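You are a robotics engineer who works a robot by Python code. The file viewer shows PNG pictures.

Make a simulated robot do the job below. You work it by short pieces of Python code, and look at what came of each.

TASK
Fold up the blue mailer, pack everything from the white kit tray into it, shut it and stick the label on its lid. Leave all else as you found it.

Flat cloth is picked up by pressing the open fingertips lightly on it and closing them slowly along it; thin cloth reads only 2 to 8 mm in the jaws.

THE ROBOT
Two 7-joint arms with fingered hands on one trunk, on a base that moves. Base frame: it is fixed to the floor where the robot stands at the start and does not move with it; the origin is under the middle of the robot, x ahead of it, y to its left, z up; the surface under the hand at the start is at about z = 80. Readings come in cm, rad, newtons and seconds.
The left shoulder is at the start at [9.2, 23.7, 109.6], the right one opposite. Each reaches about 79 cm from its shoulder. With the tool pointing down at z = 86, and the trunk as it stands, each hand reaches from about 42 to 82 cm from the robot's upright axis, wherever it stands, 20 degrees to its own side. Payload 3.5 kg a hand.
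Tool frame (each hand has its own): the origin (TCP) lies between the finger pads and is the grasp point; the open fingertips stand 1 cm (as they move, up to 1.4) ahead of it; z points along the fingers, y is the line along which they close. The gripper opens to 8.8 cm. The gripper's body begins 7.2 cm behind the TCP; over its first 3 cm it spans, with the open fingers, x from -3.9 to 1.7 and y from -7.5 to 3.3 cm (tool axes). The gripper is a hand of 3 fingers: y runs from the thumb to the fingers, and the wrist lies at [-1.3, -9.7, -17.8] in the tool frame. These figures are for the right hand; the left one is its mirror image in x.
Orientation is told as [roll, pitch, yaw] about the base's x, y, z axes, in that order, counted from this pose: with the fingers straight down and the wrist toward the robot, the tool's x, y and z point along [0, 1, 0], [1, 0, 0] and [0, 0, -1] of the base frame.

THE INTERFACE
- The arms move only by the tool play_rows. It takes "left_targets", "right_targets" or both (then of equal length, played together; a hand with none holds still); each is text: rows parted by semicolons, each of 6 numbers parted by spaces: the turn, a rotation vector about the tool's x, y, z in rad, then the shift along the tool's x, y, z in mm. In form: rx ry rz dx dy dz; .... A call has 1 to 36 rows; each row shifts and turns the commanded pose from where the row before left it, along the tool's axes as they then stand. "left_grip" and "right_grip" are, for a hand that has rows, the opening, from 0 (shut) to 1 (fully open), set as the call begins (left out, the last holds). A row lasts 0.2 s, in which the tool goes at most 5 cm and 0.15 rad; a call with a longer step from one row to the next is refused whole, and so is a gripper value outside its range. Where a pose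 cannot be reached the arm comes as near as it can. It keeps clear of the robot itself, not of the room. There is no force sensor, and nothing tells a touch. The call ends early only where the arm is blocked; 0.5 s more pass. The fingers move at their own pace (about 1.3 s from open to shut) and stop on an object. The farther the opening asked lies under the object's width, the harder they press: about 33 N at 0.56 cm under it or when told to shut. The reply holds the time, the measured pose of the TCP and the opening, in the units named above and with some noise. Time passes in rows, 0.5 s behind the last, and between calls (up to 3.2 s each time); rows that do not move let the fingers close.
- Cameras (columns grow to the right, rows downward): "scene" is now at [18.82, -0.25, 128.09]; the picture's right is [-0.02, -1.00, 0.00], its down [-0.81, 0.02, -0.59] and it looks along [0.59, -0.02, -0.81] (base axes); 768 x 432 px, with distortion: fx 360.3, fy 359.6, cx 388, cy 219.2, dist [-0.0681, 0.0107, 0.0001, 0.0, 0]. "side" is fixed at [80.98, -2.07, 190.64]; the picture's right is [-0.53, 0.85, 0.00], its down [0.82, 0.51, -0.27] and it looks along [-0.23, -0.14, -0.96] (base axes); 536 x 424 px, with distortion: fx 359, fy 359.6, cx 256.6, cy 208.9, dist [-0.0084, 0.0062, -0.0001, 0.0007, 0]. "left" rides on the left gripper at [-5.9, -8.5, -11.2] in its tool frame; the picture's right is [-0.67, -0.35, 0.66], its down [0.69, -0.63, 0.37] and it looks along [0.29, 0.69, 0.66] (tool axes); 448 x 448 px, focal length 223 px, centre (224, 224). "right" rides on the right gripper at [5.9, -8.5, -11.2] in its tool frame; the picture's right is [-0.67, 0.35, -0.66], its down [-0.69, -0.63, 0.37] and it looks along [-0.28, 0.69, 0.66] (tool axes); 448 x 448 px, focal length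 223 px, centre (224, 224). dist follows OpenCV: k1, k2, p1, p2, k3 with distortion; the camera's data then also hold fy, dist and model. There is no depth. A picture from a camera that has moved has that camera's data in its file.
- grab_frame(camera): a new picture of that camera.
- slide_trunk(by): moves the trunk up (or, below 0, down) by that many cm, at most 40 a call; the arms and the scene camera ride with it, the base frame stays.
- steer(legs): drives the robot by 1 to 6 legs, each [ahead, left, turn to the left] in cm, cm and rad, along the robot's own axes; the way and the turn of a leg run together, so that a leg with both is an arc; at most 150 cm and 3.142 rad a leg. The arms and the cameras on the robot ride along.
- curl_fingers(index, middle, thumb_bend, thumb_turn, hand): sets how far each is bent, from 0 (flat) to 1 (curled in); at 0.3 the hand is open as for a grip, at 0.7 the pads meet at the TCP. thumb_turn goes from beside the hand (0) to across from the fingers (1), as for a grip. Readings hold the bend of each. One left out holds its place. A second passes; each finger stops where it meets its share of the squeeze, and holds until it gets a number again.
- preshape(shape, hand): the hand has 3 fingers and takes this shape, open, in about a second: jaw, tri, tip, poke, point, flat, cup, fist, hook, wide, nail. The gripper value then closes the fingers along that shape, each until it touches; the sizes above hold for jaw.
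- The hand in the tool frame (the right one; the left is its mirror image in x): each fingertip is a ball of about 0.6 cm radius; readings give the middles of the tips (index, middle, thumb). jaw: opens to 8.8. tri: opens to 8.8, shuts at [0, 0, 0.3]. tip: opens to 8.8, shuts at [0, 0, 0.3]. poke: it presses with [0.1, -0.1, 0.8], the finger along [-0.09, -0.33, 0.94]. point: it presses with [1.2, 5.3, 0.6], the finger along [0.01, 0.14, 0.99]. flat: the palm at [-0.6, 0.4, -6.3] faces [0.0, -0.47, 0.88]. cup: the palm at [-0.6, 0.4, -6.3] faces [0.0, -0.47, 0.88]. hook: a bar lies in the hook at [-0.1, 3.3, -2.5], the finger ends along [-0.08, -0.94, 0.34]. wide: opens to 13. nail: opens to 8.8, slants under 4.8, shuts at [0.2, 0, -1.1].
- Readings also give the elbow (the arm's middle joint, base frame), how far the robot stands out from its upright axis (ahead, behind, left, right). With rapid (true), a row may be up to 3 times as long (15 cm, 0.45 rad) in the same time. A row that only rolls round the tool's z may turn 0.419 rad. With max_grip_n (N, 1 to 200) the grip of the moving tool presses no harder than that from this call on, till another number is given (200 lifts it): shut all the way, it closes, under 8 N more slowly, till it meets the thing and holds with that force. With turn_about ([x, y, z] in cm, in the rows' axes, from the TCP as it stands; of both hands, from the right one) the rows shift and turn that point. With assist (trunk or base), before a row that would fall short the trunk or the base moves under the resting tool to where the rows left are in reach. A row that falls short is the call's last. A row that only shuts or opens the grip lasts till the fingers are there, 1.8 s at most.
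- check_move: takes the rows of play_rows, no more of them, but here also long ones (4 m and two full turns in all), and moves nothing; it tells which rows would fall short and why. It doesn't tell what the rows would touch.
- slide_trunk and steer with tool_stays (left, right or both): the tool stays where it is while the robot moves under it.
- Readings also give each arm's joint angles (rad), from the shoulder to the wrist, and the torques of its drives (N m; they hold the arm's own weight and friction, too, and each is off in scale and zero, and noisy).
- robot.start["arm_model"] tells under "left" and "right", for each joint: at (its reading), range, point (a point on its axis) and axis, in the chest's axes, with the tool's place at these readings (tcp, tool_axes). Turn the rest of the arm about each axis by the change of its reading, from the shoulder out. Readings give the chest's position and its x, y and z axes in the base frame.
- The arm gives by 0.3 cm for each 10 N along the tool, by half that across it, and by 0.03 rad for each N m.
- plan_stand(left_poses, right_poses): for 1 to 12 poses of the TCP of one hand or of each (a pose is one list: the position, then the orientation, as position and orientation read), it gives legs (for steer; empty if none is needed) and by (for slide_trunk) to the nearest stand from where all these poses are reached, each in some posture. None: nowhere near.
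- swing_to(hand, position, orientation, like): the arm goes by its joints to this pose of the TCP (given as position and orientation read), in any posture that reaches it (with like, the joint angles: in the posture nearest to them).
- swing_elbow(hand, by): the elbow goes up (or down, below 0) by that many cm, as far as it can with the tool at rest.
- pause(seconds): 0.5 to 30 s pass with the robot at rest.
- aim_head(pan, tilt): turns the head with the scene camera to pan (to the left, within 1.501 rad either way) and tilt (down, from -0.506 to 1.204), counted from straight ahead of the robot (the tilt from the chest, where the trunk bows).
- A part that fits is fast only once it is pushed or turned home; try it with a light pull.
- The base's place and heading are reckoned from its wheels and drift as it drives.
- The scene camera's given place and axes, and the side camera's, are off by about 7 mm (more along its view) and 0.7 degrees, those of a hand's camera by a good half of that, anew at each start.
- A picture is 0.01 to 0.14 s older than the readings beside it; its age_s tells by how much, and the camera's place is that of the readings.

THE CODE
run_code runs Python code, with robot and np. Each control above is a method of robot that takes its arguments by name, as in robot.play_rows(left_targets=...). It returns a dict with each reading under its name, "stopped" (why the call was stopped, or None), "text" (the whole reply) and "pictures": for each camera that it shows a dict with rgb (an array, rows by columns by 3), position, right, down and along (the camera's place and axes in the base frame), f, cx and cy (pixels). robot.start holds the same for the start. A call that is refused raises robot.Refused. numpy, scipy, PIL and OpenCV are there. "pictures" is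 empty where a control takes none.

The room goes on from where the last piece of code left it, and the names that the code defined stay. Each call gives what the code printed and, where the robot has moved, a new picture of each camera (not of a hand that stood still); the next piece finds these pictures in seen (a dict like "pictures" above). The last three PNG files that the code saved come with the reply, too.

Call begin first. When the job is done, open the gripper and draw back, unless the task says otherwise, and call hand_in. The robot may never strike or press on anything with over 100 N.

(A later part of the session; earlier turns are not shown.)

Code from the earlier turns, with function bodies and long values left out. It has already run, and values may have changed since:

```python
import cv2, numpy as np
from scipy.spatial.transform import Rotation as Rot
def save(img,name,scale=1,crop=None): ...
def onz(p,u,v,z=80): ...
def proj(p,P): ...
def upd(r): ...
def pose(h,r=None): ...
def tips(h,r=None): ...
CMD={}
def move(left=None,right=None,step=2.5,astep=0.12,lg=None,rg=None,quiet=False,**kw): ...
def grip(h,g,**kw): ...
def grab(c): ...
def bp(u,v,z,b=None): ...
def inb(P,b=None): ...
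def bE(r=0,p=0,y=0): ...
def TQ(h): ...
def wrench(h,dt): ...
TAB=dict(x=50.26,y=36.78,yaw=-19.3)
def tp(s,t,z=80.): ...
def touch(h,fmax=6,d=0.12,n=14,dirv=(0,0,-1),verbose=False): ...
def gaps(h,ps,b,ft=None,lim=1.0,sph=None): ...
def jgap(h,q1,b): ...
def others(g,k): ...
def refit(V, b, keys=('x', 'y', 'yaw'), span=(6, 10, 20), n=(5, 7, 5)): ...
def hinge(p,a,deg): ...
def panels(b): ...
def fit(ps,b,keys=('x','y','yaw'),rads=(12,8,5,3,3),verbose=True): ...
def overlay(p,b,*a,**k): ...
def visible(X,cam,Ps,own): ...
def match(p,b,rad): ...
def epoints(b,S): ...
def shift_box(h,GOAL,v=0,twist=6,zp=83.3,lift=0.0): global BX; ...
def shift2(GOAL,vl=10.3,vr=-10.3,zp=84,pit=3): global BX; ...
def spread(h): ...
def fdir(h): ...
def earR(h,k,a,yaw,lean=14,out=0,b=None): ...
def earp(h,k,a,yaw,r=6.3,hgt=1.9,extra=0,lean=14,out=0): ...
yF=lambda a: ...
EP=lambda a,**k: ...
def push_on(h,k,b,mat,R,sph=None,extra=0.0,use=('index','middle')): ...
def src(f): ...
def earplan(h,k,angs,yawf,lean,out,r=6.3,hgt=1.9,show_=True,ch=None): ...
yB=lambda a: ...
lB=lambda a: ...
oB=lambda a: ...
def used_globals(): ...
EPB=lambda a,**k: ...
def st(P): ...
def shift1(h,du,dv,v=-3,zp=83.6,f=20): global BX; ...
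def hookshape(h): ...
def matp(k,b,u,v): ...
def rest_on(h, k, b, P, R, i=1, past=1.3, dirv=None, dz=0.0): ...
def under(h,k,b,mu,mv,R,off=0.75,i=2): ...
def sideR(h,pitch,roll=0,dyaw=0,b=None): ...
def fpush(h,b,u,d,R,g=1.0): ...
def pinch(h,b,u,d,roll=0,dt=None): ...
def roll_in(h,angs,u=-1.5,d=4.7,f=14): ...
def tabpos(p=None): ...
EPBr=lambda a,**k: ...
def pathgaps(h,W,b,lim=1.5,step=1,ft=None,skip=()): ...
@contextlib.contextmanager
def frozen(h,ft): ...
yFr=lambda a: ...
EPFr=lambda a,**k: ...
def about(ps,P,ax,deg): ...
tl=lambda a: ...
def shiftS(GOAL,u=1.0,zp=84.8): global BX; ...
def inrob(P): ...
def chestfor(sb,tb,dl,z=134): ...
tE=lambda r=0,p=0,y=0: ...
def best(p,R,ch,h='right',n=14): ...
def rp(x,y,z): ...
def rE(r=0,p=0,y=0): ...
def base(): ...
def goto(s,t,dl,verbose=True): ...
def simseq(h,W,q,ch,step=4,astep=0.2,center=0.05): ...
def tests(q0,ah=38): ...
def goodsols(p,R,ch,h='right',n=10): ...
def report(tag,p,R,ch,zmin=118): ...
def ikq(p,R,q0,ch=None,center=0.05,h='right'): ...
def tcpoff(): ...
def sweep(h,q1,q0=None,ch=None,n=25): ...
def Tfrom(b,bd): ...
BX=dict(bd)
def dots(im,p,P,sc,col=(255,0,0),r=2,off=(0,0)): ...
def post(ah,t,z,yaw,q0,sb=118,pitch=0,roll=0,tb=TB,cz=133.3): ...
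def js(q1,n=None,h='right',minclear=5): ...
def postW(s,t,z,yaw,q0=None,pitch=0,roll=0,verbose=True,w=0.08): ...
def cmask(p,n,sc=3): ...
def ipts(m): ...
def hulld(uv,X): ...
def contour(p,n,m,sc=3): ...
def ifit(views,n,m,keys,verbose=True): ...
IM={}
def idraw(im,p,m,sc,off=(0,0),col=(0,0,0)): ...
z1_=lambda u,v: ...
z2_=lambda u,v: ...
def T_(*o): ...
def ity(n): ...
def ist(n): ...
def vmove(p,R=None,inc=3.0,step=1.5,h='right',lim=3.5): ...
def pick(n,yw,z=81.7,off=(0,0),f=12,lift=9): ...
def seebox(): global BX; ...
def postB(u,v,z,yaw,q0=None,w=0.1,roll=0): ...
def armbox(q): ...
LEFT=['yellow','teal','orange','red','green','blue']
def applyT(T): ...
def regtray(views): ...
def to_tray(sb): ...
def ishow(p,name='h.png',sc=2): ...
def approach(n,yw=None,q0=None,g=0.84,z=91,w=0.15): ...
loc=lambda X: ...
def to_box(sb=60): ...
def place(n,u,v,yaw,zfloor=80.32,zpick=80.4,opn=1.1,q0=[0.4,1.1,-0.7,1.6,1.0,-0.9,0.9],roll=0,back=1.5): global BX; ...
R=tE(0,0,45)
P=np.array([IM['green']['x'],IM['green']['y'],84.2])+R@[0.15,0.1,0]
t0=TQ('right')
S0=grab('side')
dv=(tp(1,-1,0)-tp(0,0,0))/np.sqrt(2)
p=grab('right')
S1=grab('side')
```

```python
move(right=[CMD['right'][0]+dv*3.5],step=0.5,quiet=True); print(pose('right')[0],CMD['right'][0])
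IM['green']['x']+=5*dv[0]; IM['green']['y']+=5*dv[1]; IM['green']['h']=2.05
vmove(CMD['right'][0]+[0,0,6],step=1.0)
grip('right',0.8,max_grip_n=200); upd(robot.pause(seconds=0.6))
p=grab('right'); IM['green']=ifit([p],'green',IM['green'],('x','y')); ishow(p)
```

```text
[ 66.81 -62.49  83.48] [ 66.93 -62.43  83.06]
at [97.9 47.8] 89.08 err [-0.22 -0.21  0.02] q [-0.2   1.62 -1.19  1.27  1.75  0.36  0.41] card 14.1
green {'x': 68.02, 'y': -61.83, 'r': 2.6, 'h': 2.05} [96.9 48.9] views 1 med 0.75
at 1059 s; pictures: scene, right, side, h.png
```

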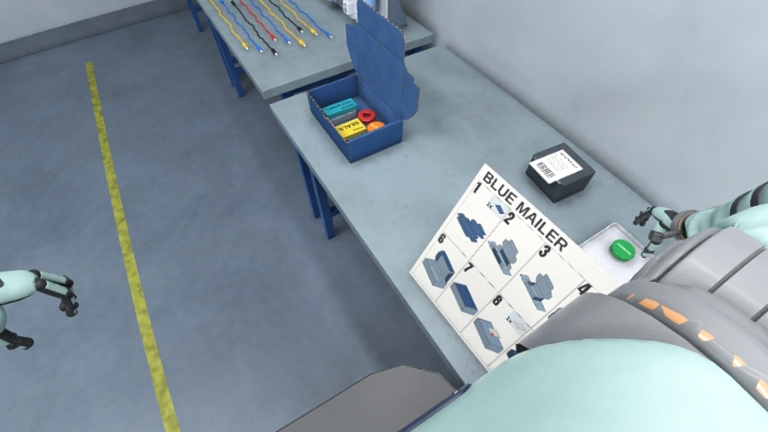

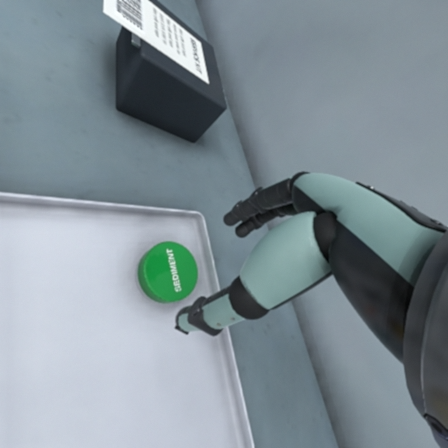

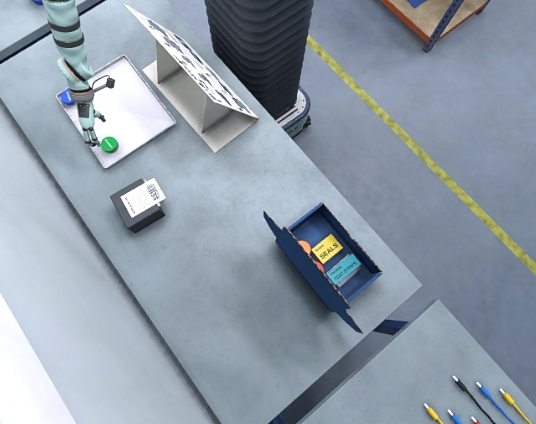

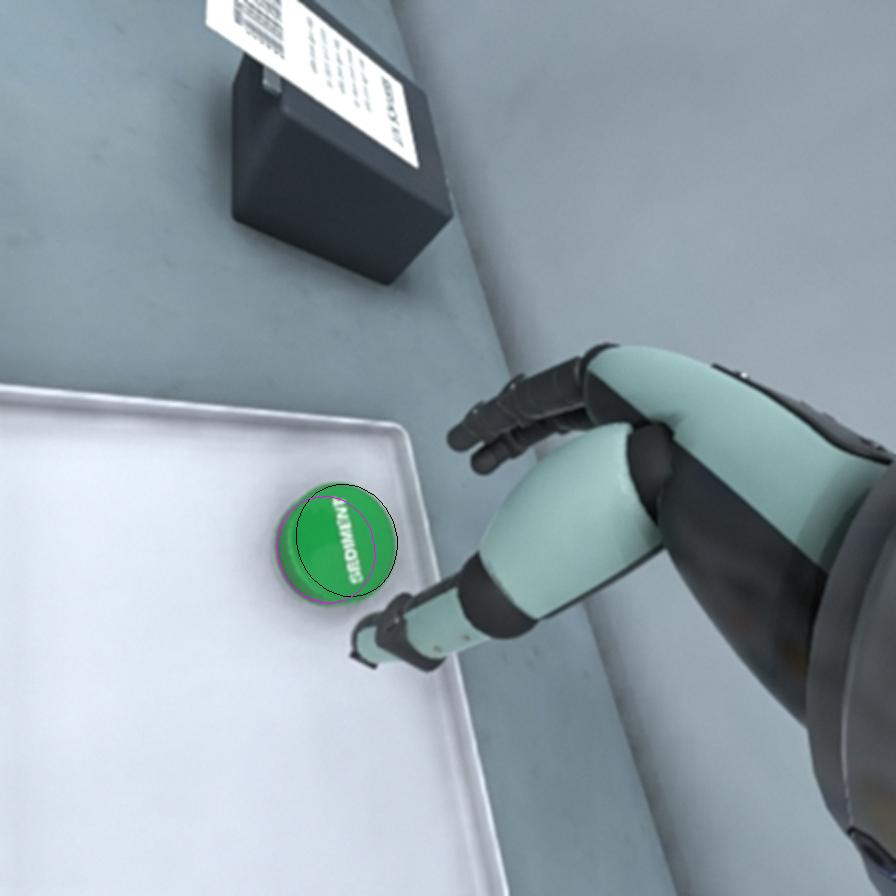

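```python
for px in [(50,196),(150,207),(200,213),(213,260),(235,360)]:
    print(px,st(onz(p,px,82.2)))
pick('green',53,81.8,off=(0.2,0)); p=grab('right'); ishow(p)
```

```text
Traceback (most recent call last):
  File "code204", line 2, in <module>
    print(px,st(onz(p,px,82.2)))
                ~~~^^^^^^^^^^^
  File "code2", line 19, in onz
    o,r=ray(p,u,v); return o+r*(z-o[2])/r[2]
        ~~~^^^^^^^
  File "code2", line 15, in ray
    x,y=cv2.undistortPointsIter(np.array([[[u,v]]],float),k,d,None,None,(3,50,1e-9))[0,0]
                                ~~~~~~~~^^^^^^^^^^^^^^^^^
ValueError: setting an array element with a sequence. The requested array has an inhomogeneous shape after 3 dimensions. The detected shape was (1, 1, 2) + inhomogeneous part.
at 1059 s; pictures: none, as the robot has not moved
```

```python
for px in [(50,196),(150,207),(200,213),(213,260),(235,360)]:
    print(px,st(onz(p,*px,82.2)))
pick('green',53,81.8,off=(0.2,0)); p=grab('right'); ishow(p)
```

```text
(50, 196) [90.6 39.8]
(150, 207) [90.7 47.4]
(200, 213) [90.9 53.4]
(213, 260) [96.4 53.8]
(235, 360) [106.2  53.8]
at [96.9 48.8] 84.4 err [ 0.03 -0.17  0.  ] q [-0.07  1.42 -1.31  0.94  1.16  0.43  0.83] card 12.0
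at [96.7 48.6] 81.86 err [-0.05 -0.1   0.06] q [-0.02  1.3  -1.37  0.79  1.07  0.46  0.93] card 9.8
F [-1.28 -0.62  1.87] tips z [81.4  81.52 81.64]
width 4.68 [[0.58, 3.02, 0.4], [-1.04, 2.92, 0.35], [-0.1, -3.07, 0.29]]
at [96.6 48.6] 90.84 err [-0.04 -0.01  0.04] q [-0.18  1.64 -1.21  1.21  1.31  0.4   0.73] card 16.0
width 4.65
at 1067 s; pictures: scene, right, side, h.png
```

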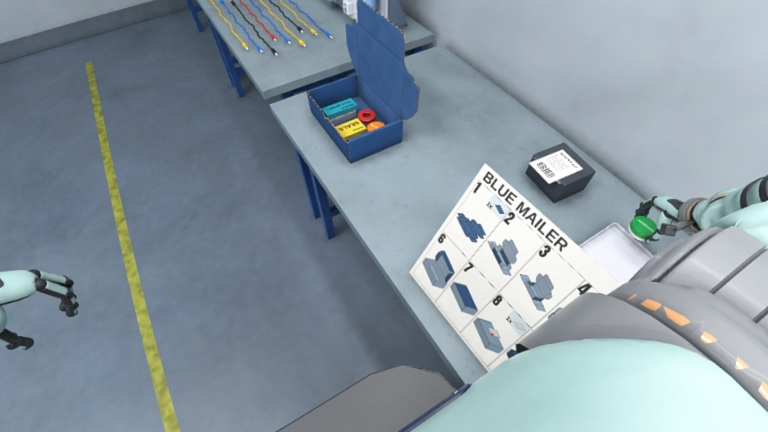

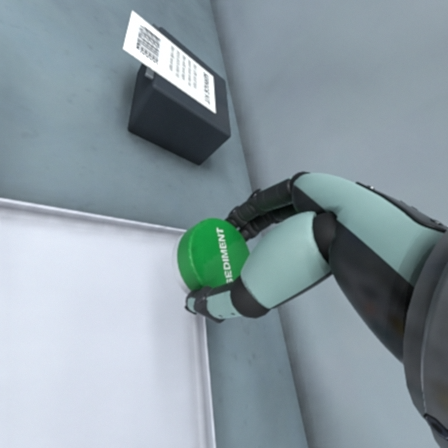

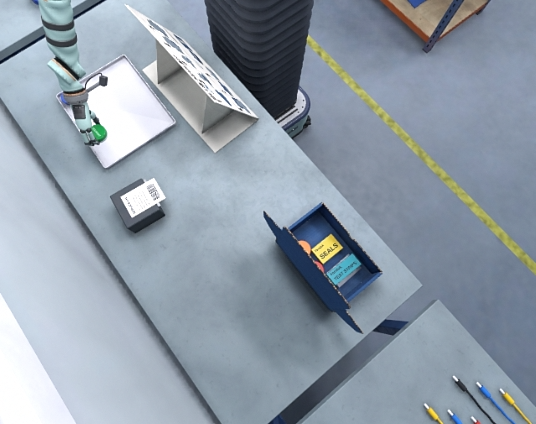

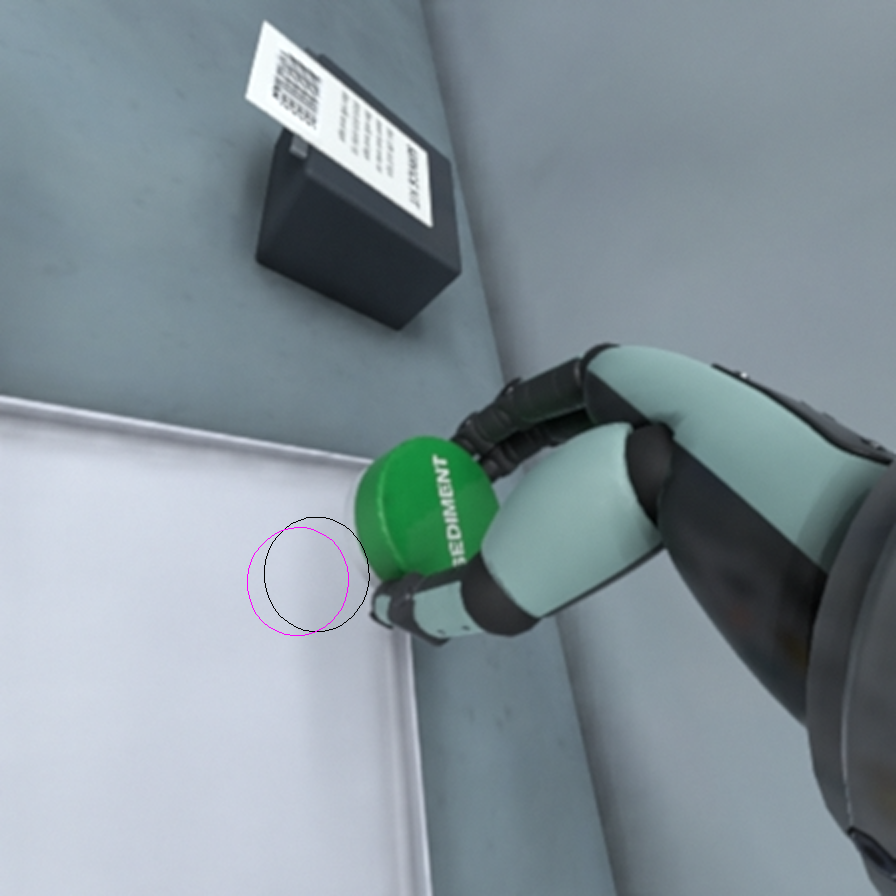

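```python
LBV=[p,grab('scene'),grab('side')]; LBT=dict(TAB)
LEFT.remove('green'); V=to_box(63)
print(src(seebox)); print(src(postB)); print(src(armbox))
```

```text
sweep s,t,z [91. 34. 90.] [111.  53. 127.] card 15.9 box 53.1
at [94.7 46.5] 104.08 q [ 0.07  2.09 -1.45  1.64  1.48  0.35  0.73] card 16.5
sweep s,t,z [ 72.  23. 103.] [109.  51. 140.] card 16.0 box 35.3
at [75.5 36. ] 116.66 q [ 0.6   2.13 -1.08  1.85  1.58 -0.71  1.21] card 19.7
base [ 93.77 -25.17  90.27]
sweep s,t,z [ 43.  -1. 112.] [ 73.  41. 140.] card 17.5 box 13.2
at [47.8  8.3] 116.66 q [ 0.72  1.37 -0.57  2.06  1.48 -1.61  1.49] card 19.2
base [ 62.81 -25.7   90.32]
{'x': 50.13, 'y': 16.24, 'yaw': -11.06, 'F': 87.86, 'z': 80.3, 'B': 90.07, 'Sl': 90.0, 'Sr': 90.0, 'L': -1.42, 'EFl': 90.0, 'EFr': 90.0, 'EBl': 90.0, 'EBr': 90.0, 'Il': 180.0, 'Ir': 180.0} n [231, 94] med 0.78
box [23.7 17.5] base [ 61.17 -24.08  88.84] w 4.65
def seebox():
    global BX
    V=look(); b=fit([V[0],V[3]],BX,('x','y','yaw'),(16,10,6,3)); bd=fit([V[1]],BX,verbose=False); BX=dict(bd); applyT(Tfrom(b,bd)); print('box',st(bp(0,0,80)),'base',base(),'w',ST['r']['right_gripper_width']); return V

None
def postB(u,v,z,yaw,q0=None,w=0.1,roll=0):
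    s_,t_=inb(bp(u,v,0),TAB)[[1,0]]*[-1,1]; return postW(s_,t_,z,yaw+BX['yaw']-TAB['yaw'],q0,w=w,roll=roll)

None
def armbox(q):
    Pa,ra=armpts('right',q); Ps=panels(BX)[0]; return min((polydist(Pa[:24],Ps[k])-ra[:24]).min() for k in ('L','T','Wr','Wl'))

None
at 1078 s; pictures: scene, right, left, side
```

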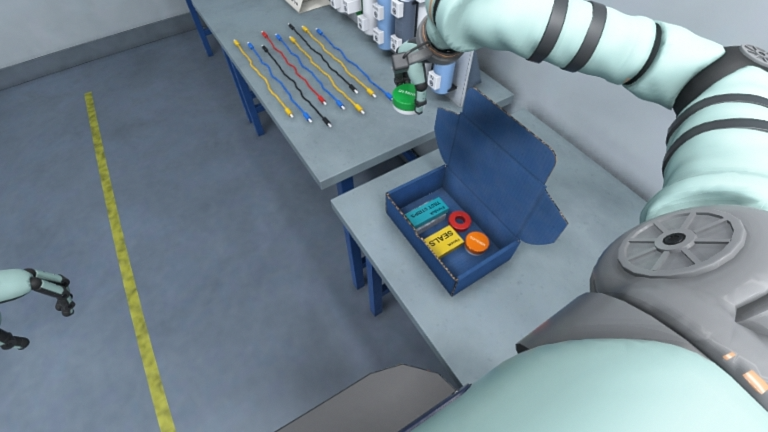

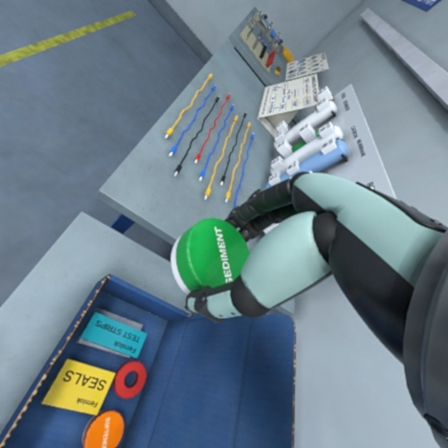

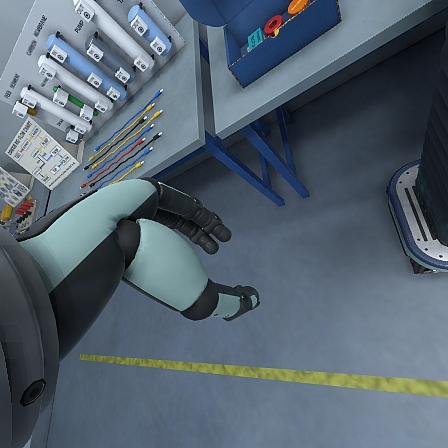

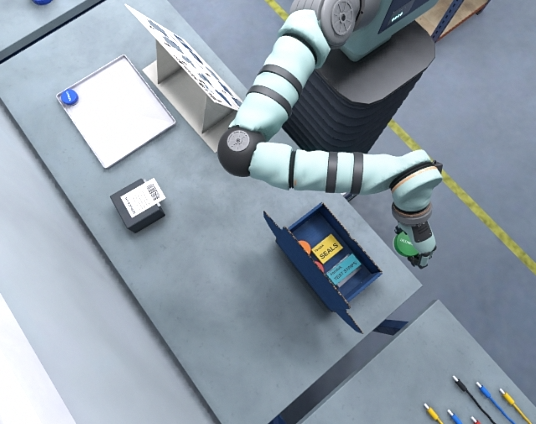

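```python
def rect(p,z,u0=-12,u1=12,v0=-16,v1=16,sc=22,b=None):
    b=b or BX
    us=np.arange(u1,u0,-1/sc); vs=np.arange(v1,v0,-1/sc); U,Vv=np.meshgrid(us,vs,indexing='ij')
    Rb=Rot.from_euler('z',b['yaw'],degrees=True).as_matrix()
    P=np.stack([U,Vv,0*U],-1).reshape(-1,3)@Rb.T+[b['x'],b['y'],z]
    X=proj(p,P).reshape(U.shape+(2,)).astype(np.float32)
    im=cv2.remap(p['rgb'],X[...,0],X[...,1],cv2.INTER_CUBIC)
    f=lambda u,v:(int((v1-v)*sc),int((u1-u)*sc))
    return im,f
ims=[]
for p in (V[0],V[3],V[1]):
    im,f=rect(p,82.0,sc=16)
    cv2.rectangle(im,f(8.2,12.2),f(-8.2,-12.2),(255,255,255),1); cv2.circle(im,f(-2.2,-7.6),int(2.6*16),(0,255,0),1); ims.append(im)
save(np.hstack(ims),'r.png')
for yw in (20,35,50):
    q=postB(-2.2,-7.6,81.7,yw,[0.4,1.1,-0.7,1.6,1.0,-0.9,0.9]); print(armbox(q))
```

```text
[ 0.13  0.92 -0.88  1.76  0.67 -1.76  2.68] mg 0.32 card 12.5 [55.9 22.2] 113.0
7.673506770530359
[ 0.14  1.01 -0.97  1.8   0.52 -1.53  2.49] mg 0.52 card 13.6 [56.2 24. ] 115.0
7.3239526584213515
[ 0.13  1.09 -1.02  1.82  0.36 -1.29  2.28] mg 0.69 card 14.4 [56.7 25.3] 117.0
6.62126787857871
at 1078 s; pictures: r.png
```

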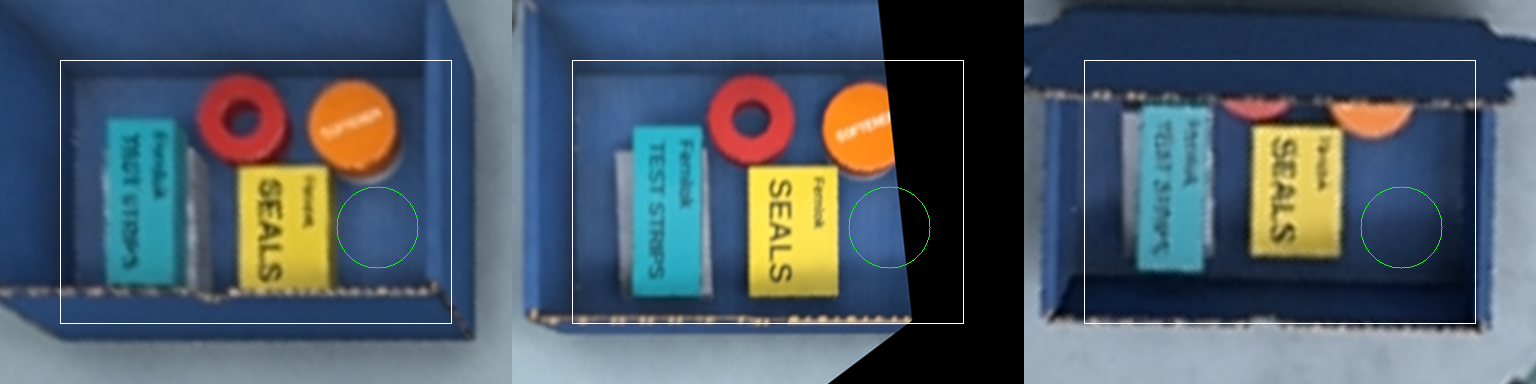

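```python
fto=[[0.58,3.55,0.4],[-1.04,3.5,0.35],[-0.1,-3.6,0.29]]
for (u,v) in ((-2.2,-7.6),(-2.7,-7.6),(-2.7,-8.0)):
  for yw in (15,25,35,45):
    R=bE(0,0,yw); P=bp(u,v,81.75)
    T=[inb(P+R@np.array(t),BX)[:2] for t in fto]
    print(u,v,yw,gaps('right',(P,R),BX,fto,lim=1.5),'orange %.1f'%min(np.hypot(*(t-[4.05,-6.1]))-3.2 for t in T),'yellow %.1f'%min(np.hypot(max(0,t[0]-1.65),max(0,-4.4-t[1]))-0.6 for t in T))
```

```text
-2.2 -7.6 15 {'index/floor': 0.8, 'indextip/floor': 0.3, 'middle/floor': 0.8, 'middletip/floor': 0.4, 'thumb/floor': 1.0, 'thumbtip/floor': 0.5, 'thumb/F': 1.4, 'index/table': 1.2, 'indextip/table': 0.8, 'middle/table': 1.2, 'middletip/table': 0.9, 'thumb/table': 1.5, 'thumbtip/table': 0.9} orange -0.2 yellow 1.1
-2.2 -7.6 25 {'index/floor': 0.8, 'indextip/floor': 0.3, 'middle/floor': 0.8, 'middletip/floor': 0.4, 'thumb/floor': 1.0, 'thumbtip/floor': 0.5, 'index/table': 1.2, 'indextip/table': 0.8, 'middle/table': 1.2, 'middletip/table': 0.9, 'thumb/table': 1.5, 'thumbtip/table': 0.9} orange -0.4 yellow 0.6
-2.2 -7.6 35 {'index/floor': 0.8, 'indextip/floor': 0.3, 'middle/floor': 0.8, 'middletip/floor': 0.4, 'thumb/floor': 1.0, 'thumbtip/floor': 0.5, 'thumb/Ir': 1.5, 'index/table': 1.2, 'indextip/table': 0.8, 'middle/table': 1.2, 'middletip/table': 0.9, 'thumb/table': 1.5, 'thumbtip/table': 0.9} orange -0.4 yellow 0.1
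-2.2 -7.6 45 {'index/floor': 0.8, 'indextip/floor': 0.3, 'middle/floor': 0.8, 'middletip/floor': 0.4, 'thumb/floor': 1.0, 'thumbtip/floor': 0.5, 'thumb/EFr': 1.1, 'thumb/Ir': 0.9, 'thumbtip/Ir': 1.5, 'index/table': 1.2, 'indextip/table': 0.8, 'middle/table': 1.2, 'middletip/table': 0.9, 'thumb/table': 1.5, 'thumbtip/table': 0.9} orange -0.2 yellow -0.3
-2.7 -7.6 15 {'index/floor': 0.8, 'indextip/floor': 0.3, 'middle/floor': 0.8, 'middletip/floor': 0.4, 'thumb/floor': 1.0, 'thumbtip/floor': 0.5, 'thumb/F': 0.9, 'index/table': 1.2, 'indextip/table': 0.8, 'middle/table': 1.2, 'middletip/table': 0.9, 'thumb/table': 1.5, 'thumbtip/table': 0.9} orange 0.3 yellow 1.1
-2.7 -7.6 25 {'index/floor': 0.8, 'indextip/floor': 0.3, 'middle/floor': 0.8, 'middletip/floor': 0.4, 'thumb/floor': 1.0, 'thumbtip/floor': 0.5, 'thumb/F': 1.1, 'index/table': 1.2, 'indextip/table': 0.8, 'middle/table': 1.2, 'middletip/table': 0.9, 'thumb/table': 1.5, 'thumbtip/table': 0.9} orange 0.1 yellow 0.6
-2.7 -7.6 35 {'index/floor': 0.8, 'indextip/floor': 0.3, 'middle/floor': 0.8, 'middletip/floor': 0.4, 'thumb/floor': 1.0, 'thumbtip/floor': 0.5, 'thumb/F': 1.4, 'thumb/Ir': 1.5, 'index/table': 1.2, 'indextip/table': 0.8, 'middle/table': 1.2, 'middletip/table': 0.9, 'thumb/table': 1.5, 'thumbtip/table': 0.9} orange 0.1 yellow 0.1
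-2.7 -7.6 45 {'index/floor': 0.8, 'indextip/floor': 0.3, 'middle/floor': 0.8, 'middletip/floor': 0.4, 'thumb/floor': 1.0, 'thumbtip/floor': 0.5, 'thumb/EFr': 1.1, 'thumb/Ir': 0.9, 'thumbtip/Ir': 1.5, 'index/table': 1.2, 'indextip/table': 0.8, 'middle/table': 1.2, 'middletip/table': 0.9, 'thumb/table': 1.5, 'thumbtip/table': 0.9} orange 0.3 yellow -0.3
-2.7 -8.0 15 {'index/floor': 0.8, 'indextip/floor': 0.3, 'middle/floor': 0.8, 'middletip/floor': 0.4, 'thumb/floor': 1.0, 'thumbtip/floor': 0.5, 'thumb/F': 0.9, 'index/table': 1.2, 'indextip/table': 0.8, 'middle/table': 1.2, 'middletip/table': 0.9, 'thumb/table': 1.5, 'thumbtip/table': 0.9} orange 0.3 yellow 1.5
-2.7 -8.0 25 {'index/floor': 0.8, 'indextip/floor': 0.3, 'middle/floor': 0.8, 'middletip/floor': 0.4, 'thumb/floor': 1.0, 'thumbtip/floor': 0.5, 'thumb/F': 1.1, 'index/table': 1.2, 'indextip/table': 0.8, 'middle/table': 1.2, 'middletip/table': 0.9, 'thumb/table': 1.5, 'thumbtip/table': 0.9} orange 0.2 yellow 1.0
-2.7 -8.0 35 {'index/floor': 0.8, 'indextip/floor': 0.3, 'middle/floor': 0.8, 'middletip/floor': 0.4, 'thumb/floor': 1.0, 'thumbtip/floor': 0.5, 'thumb/F': 1.4, 'thumb/EFr': 1.3, 'thumb/Ir': 1.1, 'index/table': 1.2, 'indextip/table': 0.8, 'middle/table': 1.2, 'middletip/table': 0.9, 'thumb/table': 1.5, 'thumbtip/table': 0.9} orange 0.2 yellow 0.5
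-2.7 -8.0 45 {'index/floor': 0.8, 'indextip/floor': 0.3, 'middle/floor': 0.8, 'middletip/floor': 0.4, 'thumb/floor': 1.0, 'thumbtip/floor': 0.5, 'thumb/EFr': 0.7, 'thumbtip/EFr': 1.3, 'thumb/Sr': 1.1, 'thumb/Ir': 0.5, 'thumbtip/Ir': 1.1, 'index/table': 1.2, 'indextip/table': 0.8, 'middle/table': 1.2, 'middletip/table': 0.9, 'thumb/table': 1.5, 'thumbtip/table': 0.9} orange 0.3 yellow 0.1
at 1078 s; pictures: none, as the robot has not moved
```

```python
p=place('green',-2.5,-7.8,28,zfloor=80.32,zpick=80.42,opn=1.1,q0=[0.14,1.01,-0.97,1.8,0.52,-1.53,2.49],back=0.0)
```

```text
[ 0.04  1.09 -0.66  2.14  0.87 -1.98  2.59] mg 0.37 card 13.6 [58.1 25.6] 118.0
arm-lid 10.901707851463431
sweep s,t,z [11.  0. 92.] [ 43.  20. 140.] card 13.6 box 4.8
at [31.3 14.8] 92.21 q [ 0.03  1.07 -0.64  2.14  0.85 -1.97  2.57] card 13.3
{'x': 50.25, 'y': 16.38, 'yaw': -11.16, 'F': 87.86, 'z': 80.3, 'B': 90.07, 'Sl': 90.0, 'Sr': 90.0, 'L': -1.42, 'EFl': 90.0, 'EFr': 90.0, 'EBl': 90.0, 'EBr': 90.0, 'Il': 180.0, 'Ir': 180.0} n [206, 74] med 0.87
at [31.2 14.8] 86.73 err [ 0.14  0.14 -0.05] q [ 0.04  0.98 -0.73  1.97  0.68 -1.83  2.53] card 11.6
at [31.2 15. ] 84.33 err [-0.01  0.16 -0.05] q [ 0.06  0.96 -0.78  1.88  0.62 -1.73  2.52] card 11.6
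at [31.3 15.1] 82.38 err [0.04 0.15 0.1 ] q [ 0.06  0.93 -0.81  1.81  0.55 -1.67  2.51] card 11.1
z 0.60 F [-1.1 -1.8  6.4]; at [31.3 15.2] 85.25 err [ 0.17  0.14 -0.03] q [ 0.05  0.98 -0.77  1.92  0.64 -1.75  2.52] card 11.9
at [31.5 15.2] 92.87 err [ 0.13  0.01 -0.13] q [ 0.02  1.09 -0.62  2.16  0.87 -1.98  2.58] card 13.5
at 1091 s; pictures: scene, right, left, side, h.png
```

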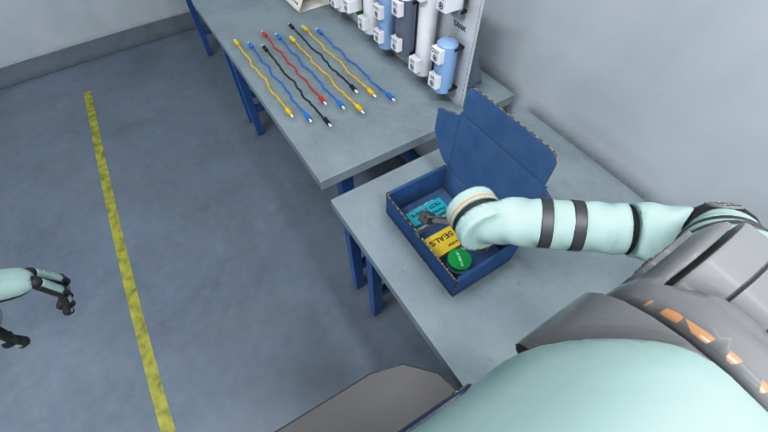

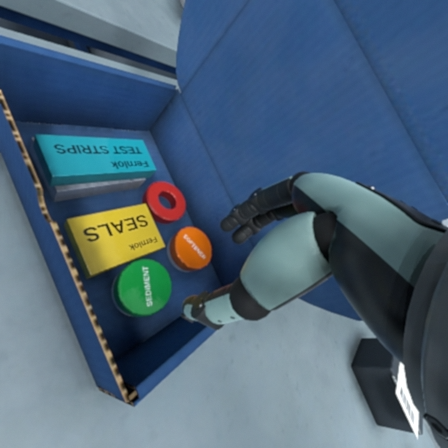

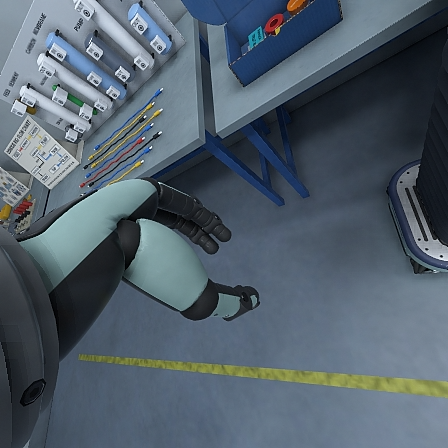

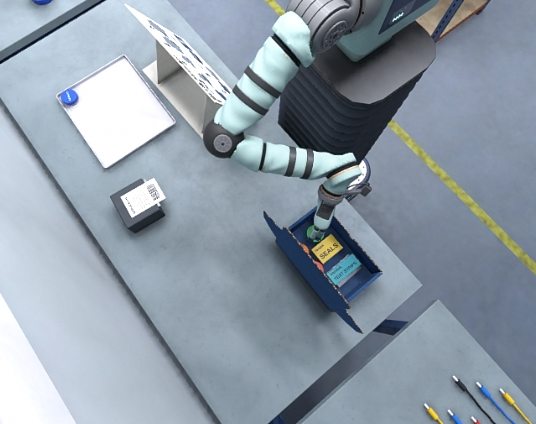

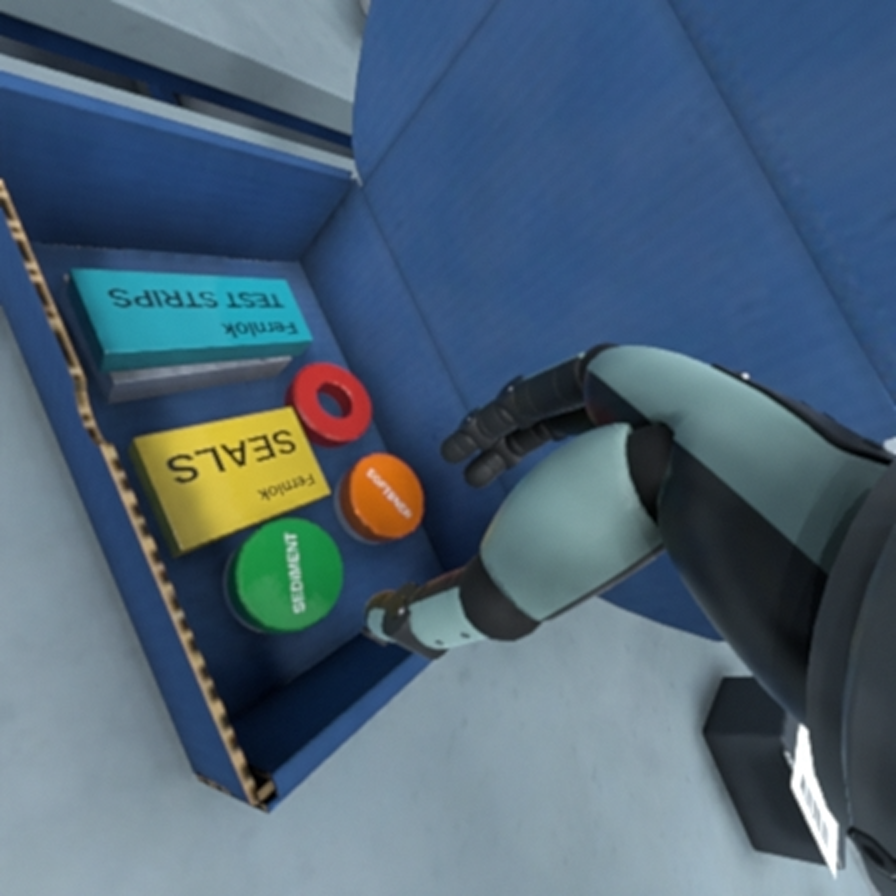

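```python
p=to_tray(125); VW=[p]; ishow(p)
for yw,q0 in ((45,[0.1,1.6,-1.4,1.4,1.6,0.4,0.6]),(20,[-0.1,1.6,-1.1,1.4,1.6,0.4,0.9]),(-5,[-0.1,1.6,-1.1,1.4,0.6,-0.5,2.3])):
    try: postW(*ist('blue'),83,yw,q0,w=0.3); postW(ist('blue')[0]-4,ist('blue')[1]-4,81.8,yw,q0,w=0.3)
    except Exception as e: print(yw,e)
```

```text
sweep s,t,z [10.  0. 92.] [ 43.  21. 140.] card 13.5 box 5.3
at [15.7 10.3] 116.04 q [ 0.68  1.36 -0.54  2.07  1.47 -1.61  1.48] card 26.2
base [ 95.02 -25.76  90.5 ]
sweep s,t,z [ 44.  -2. 112.] [ 75.  40. 139.] card 15.7 box 13.8
at [60.5 35.7] 115.97 q [ 0.61  2.11 -1.08  1.84  1.56 -0.72  1.22] card 21.3
base [125.87 -24.84  90.45]
sweep s,t,z [ 87.  24. 102.] [122.  49. 139.] card 14.3 box 48.2
at [108.5  45.1] 103.14 q [ 0.04  2.1  -1.39  1.68  1.49  0.35  0.65] card 14.4
reg n 1 shift [0.81 0.75] yaw 0.00 res 0.0
base [126.76 -25.5   90.45]
[-0.15  1.36 -1.43  0.83  1.27  0.55  0.87] mg 0.79 card 15.0 [127.7  27.3] 124.0
[-0.12  1.42 -1.35  1.07  1.68  0.44  0.44] mg 1.03 card 13.0 [126.8  27.8] 126.0
[-0.03  1.45 -1.53  1.04  2.28  0.34  0.38] mg 0.59 card 13.7 [125.7  28. ] 126.0
[ 0.12  1.46 -1.63  1.21  2.66  0.45 -0.05] mg 0.20 card 10.2 [123.4  28. ] 127.0
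[-0.3   1.39 -0.89  1.09  0.74 -0.49  2.38] mg 0.62 card 12.6 [128.9  27.6] 126.0
[-0.33  1.33 -0.7   1.22  0.72 -0.74  2.41] mg 0.59 card 9.2 [129.5  27.2] 124.0
at 1105 s; pictures: scene, right, left, side, h.png
```

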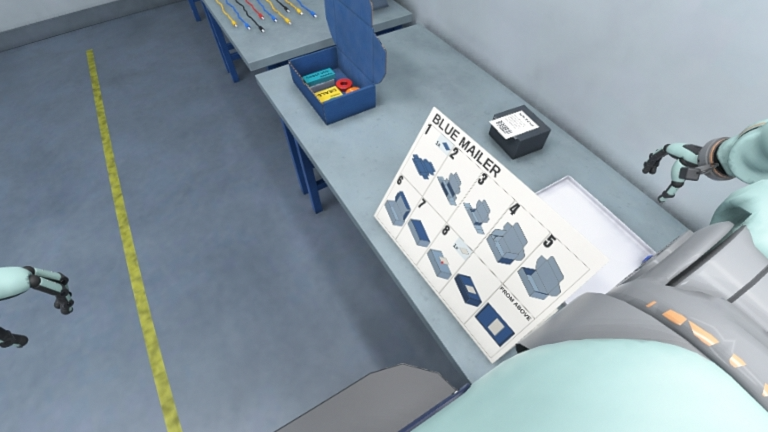

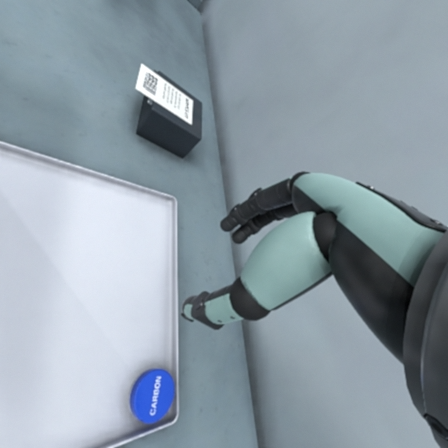

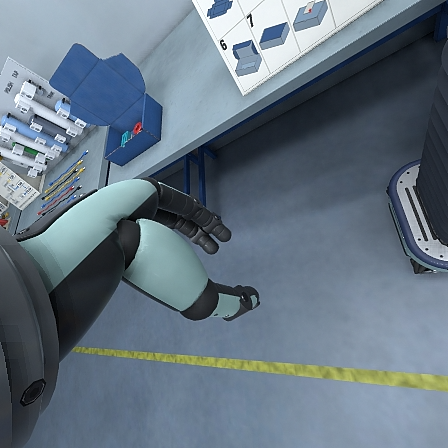

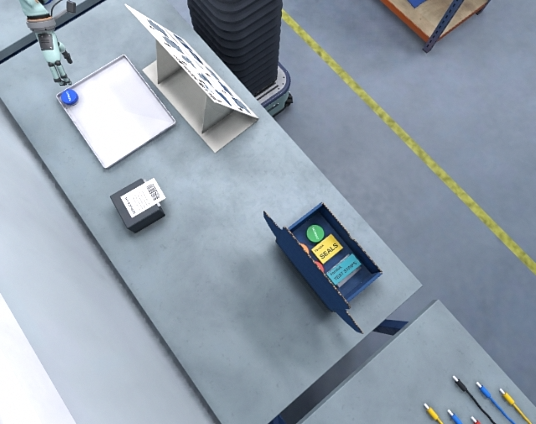

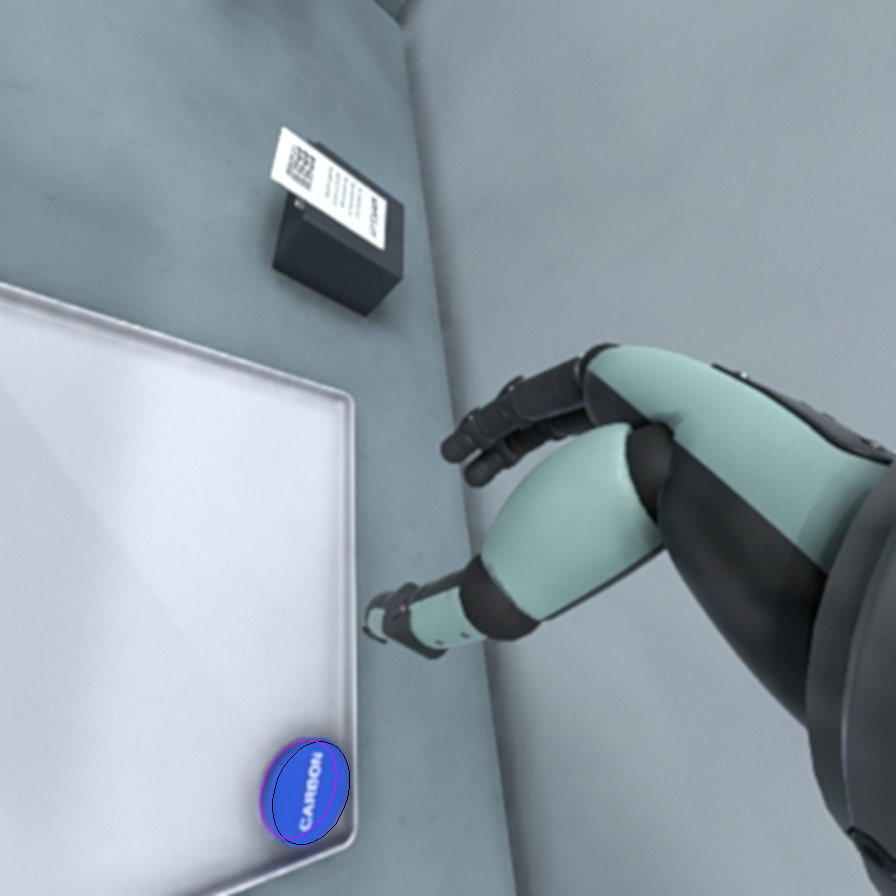

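```python
yw=approach('blue',yw=45,q0=[-0.15,1.5,-1.4,1.0,1.3,0.5,0.8],g=0.0,z=90.5)
R=tE(0,0,45); P=np.array([IM['blue']['x'],IM['blue']['y'],84.3])+R@[0.15,0.0,0]
vmove(P,R)
def settle(h='right',d=0.11,n=18,lag=0.2,dirv=(0,0,-1)):
    dirv=np.array(dirv,float); e0=[]; t0=TQ(h)
    for i in range(n):
        move(**{h:[CMD[h][0]+d*dirv]},quiet=True); e=(CMD[h][0]-pose(h)[0])@dirv; e0.append(e)
        print('%.2f/%.2f'%(CMD[h][0][2],pose(h)[0][2]),wrench(h,TQ(h)-t0).round(0),end='; ')
        if i>=3 and e-np.median(e0[:4])>lag: break
    print()
settle(lag=0.17)
p=grab('right'); ishow(p)
```

```text
blue {'x': 65.5, 'y': -84.43, 'r': 2.6, 'h': 1.85} [120.7  50.7] views 1 med 0.42
[-0.24  1.65 -1.36  1.16  1.41  0.56  0.75] mg 0.91 card 19.3 [127.4  28.7] 132.0
[-0.14  1.3  -1.43  0.73  1.21  0.56  0.93] mg 0.70 card 13.9 [127.7  26.7] 122.0
sweep s,t,z [106.  32.  90.] [134.  54. 126.] card 14.1 box 67.2
at [120.7  50.5] 90.6 q [-0.2   1.61 -1.41  1.12  1.38  0.57  0.77] card 19.3
blue {'x': 65.56, 'y': -84.31, 'r': 2.6, 'h': 1.85} [120.6  50.7] views 2 med 0.70
blue {'x': 65.52, 'y': -84.04, 'r': 2.6, 'h': 1.85} [120.3  50.6] views 1 med 0.67
at [120.5  50.7] 84.17 err [ 0.1  -0.02 -0.13] q [-0.14  1.37 -1.42  0.83  1.29  0.54  0.86] card 15.5
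84.19/84.03 [-1. -1.  1.]; 84.08/83.90 [-2. -0.  2.]; 83.97/83.84 [-2. -0.  2.]; 83.86/83.77 [-3. -1.  4.]; 83.75/83.71 [-0.  0.  0.]; 83.64/83.52 [-2. -1.  3.]; 83.53/83.45 [ 1.  0. -0.]; 83.42/83.44 [1. 0. 2.]; 83.31/83.43 [ 1. -0.  3.];
at 1116 s; pictures: scene, right, side, h.png
```

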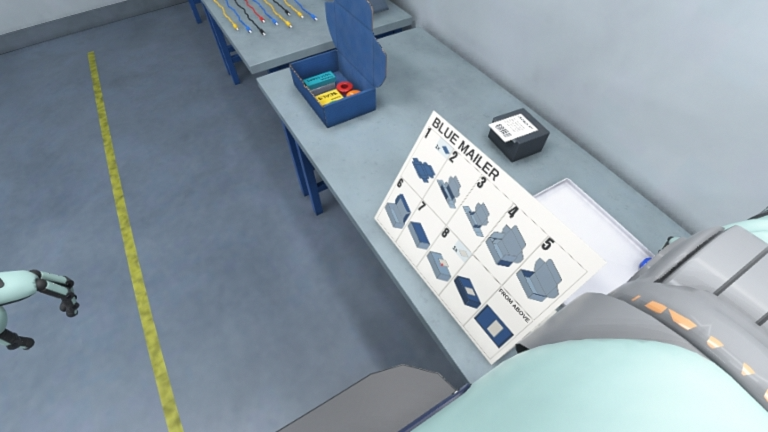

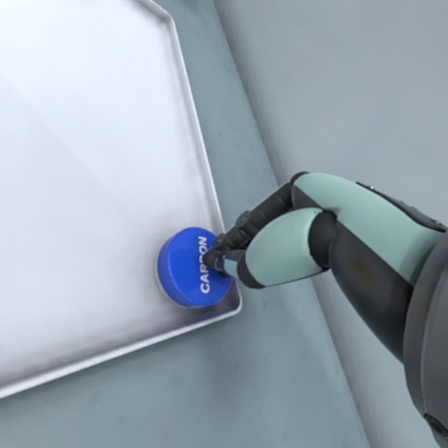

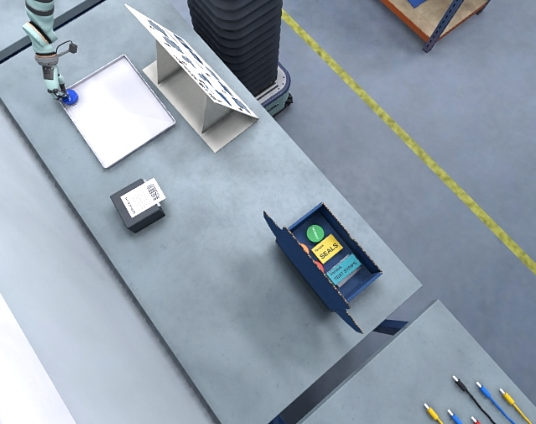

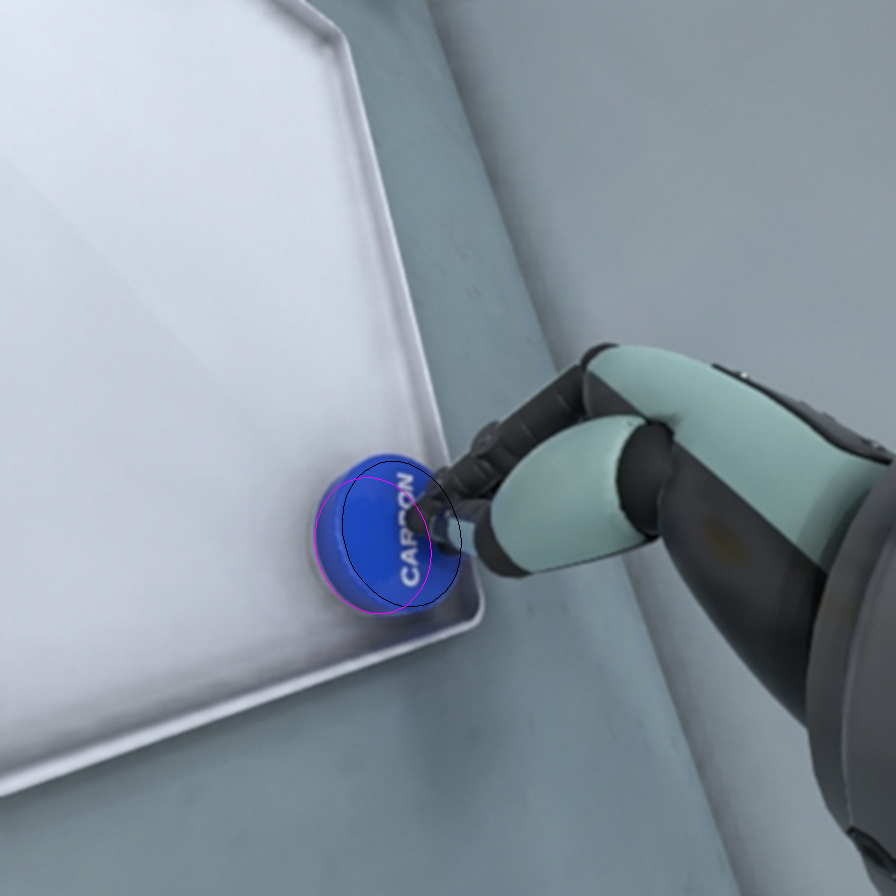

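```python
dv=(tp(-1,-1,0)-tp(0,0,0))/np.sqrt(2)
move(right=[CMD['right'][0]-[0,0,0.1]],quiet=True)
move(right=[CMD['right'][0]+dv*5.0],step=0.45,quiet=True); print(pose('right')[0],CMD['right'][0])
IM['blue']['x']+=4.6*dv[0]; IM['blue']['y']+=4.6*dv[1]; IM['blue']['h']=2.05
vmove(CMD['right'][0]+[0,0,6],step=1.0)
grip('right',0.8,max_grip_n=200); upd(robot.pause(seconds=0.6))
p=grab('right'); IM['blue']=ifit([p],'blue',IM['blue'],('x','y')); ishow(p)
```

```text
[ 62.71 -80.18  83.39] [ 62.66 -80.06  83.21]
at [117.   47.2] 89.0 err [ 0.11 -0.12 -0.21] q [-0.24  1.63 -1.24  1.3   1.78  0.45  0.36] card 15.4
blue {'x': 63.67, 'y': -81.69, 'r': 2.6, 'h': 2.05} [118.3  48.3] views 1 med 1.59
at 1123 s; pictures: scene, right, side, h.png
```

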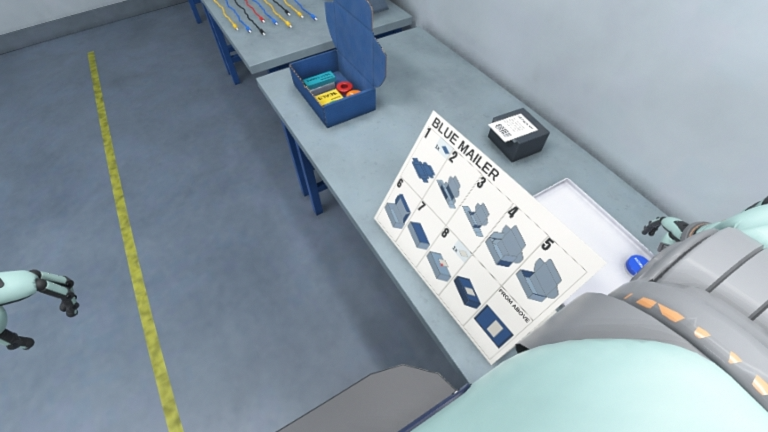

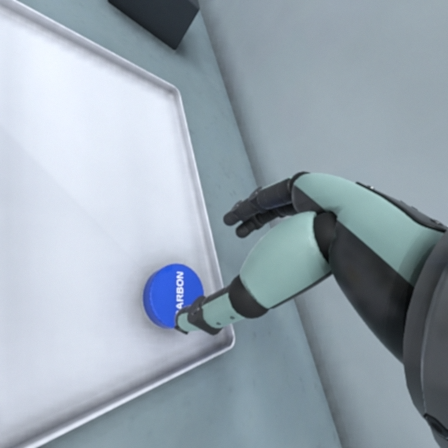

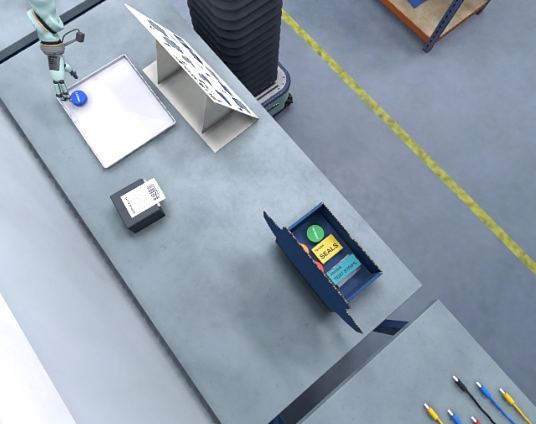

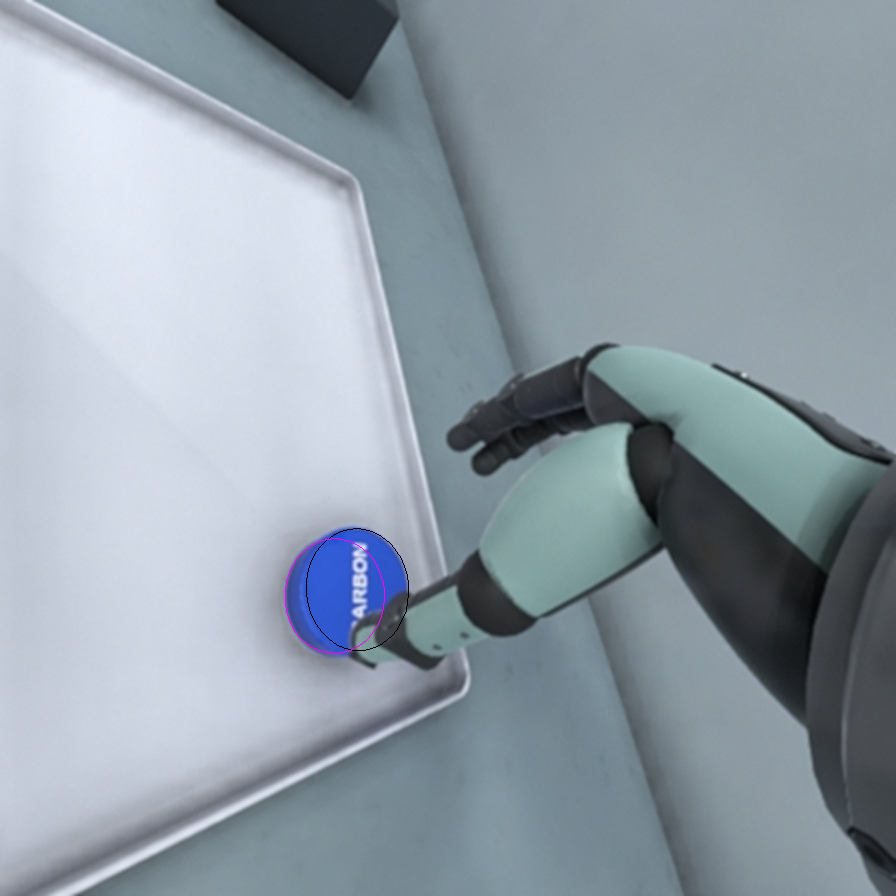

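```python
vmove(np.array([IM['blue']['x'],IM['blue']['y'],89.0])+tE(0,0,45)@[0,-1.0,0])
p2=grab('right'); IM['blue']=ifit([p,p2],'blue',IM['blue'],('x','y'))
pick('blue',45,81.8,off=(0.2,0)); p=grab('right'); ishow(p)
```

```text
at [119.1  47.8] 88.87 err [ 0.2  -0.04 -0.13] q [-0.27  1.61 -1.25  1.26  1.67  0.5   0.45] card 16.6
blue {'x': 63.69, 'y': -81.61, 'r': 2.6, 'h': 2.05} [118.3  48.4] views 2 med 0.91
at [118.1  48.3] 84.31 err [ 0.08 -0.03 -0.09] q [-0.2   1.44 -1.25  1.03  1.52  0.43  0.59] card 15.0
at [118.3  48.2] 81.73 err [ 0.05 -0.19 -0.14] q [-0.16  1.34 -1.28  0.9   1.44  0.43  0.66] card 13.5
F [-2.8  -0.58  4.33] tips z [81.29 81.45 81.47]
width 4.51 [[0.45, 2.81, 0.25], [-0.97, 2.69, 0.27], [-0.04, -3.08, 0.32]]
at [118.1  48.3] 90.51 err [ 0.15  0.01 -0.36] q [-0.25  1.67 -1.27  1.3   1.66  0.48  0.49] card 16.2
width 4.48
at 1131 s; pictures: scene, right, side, h.png
```

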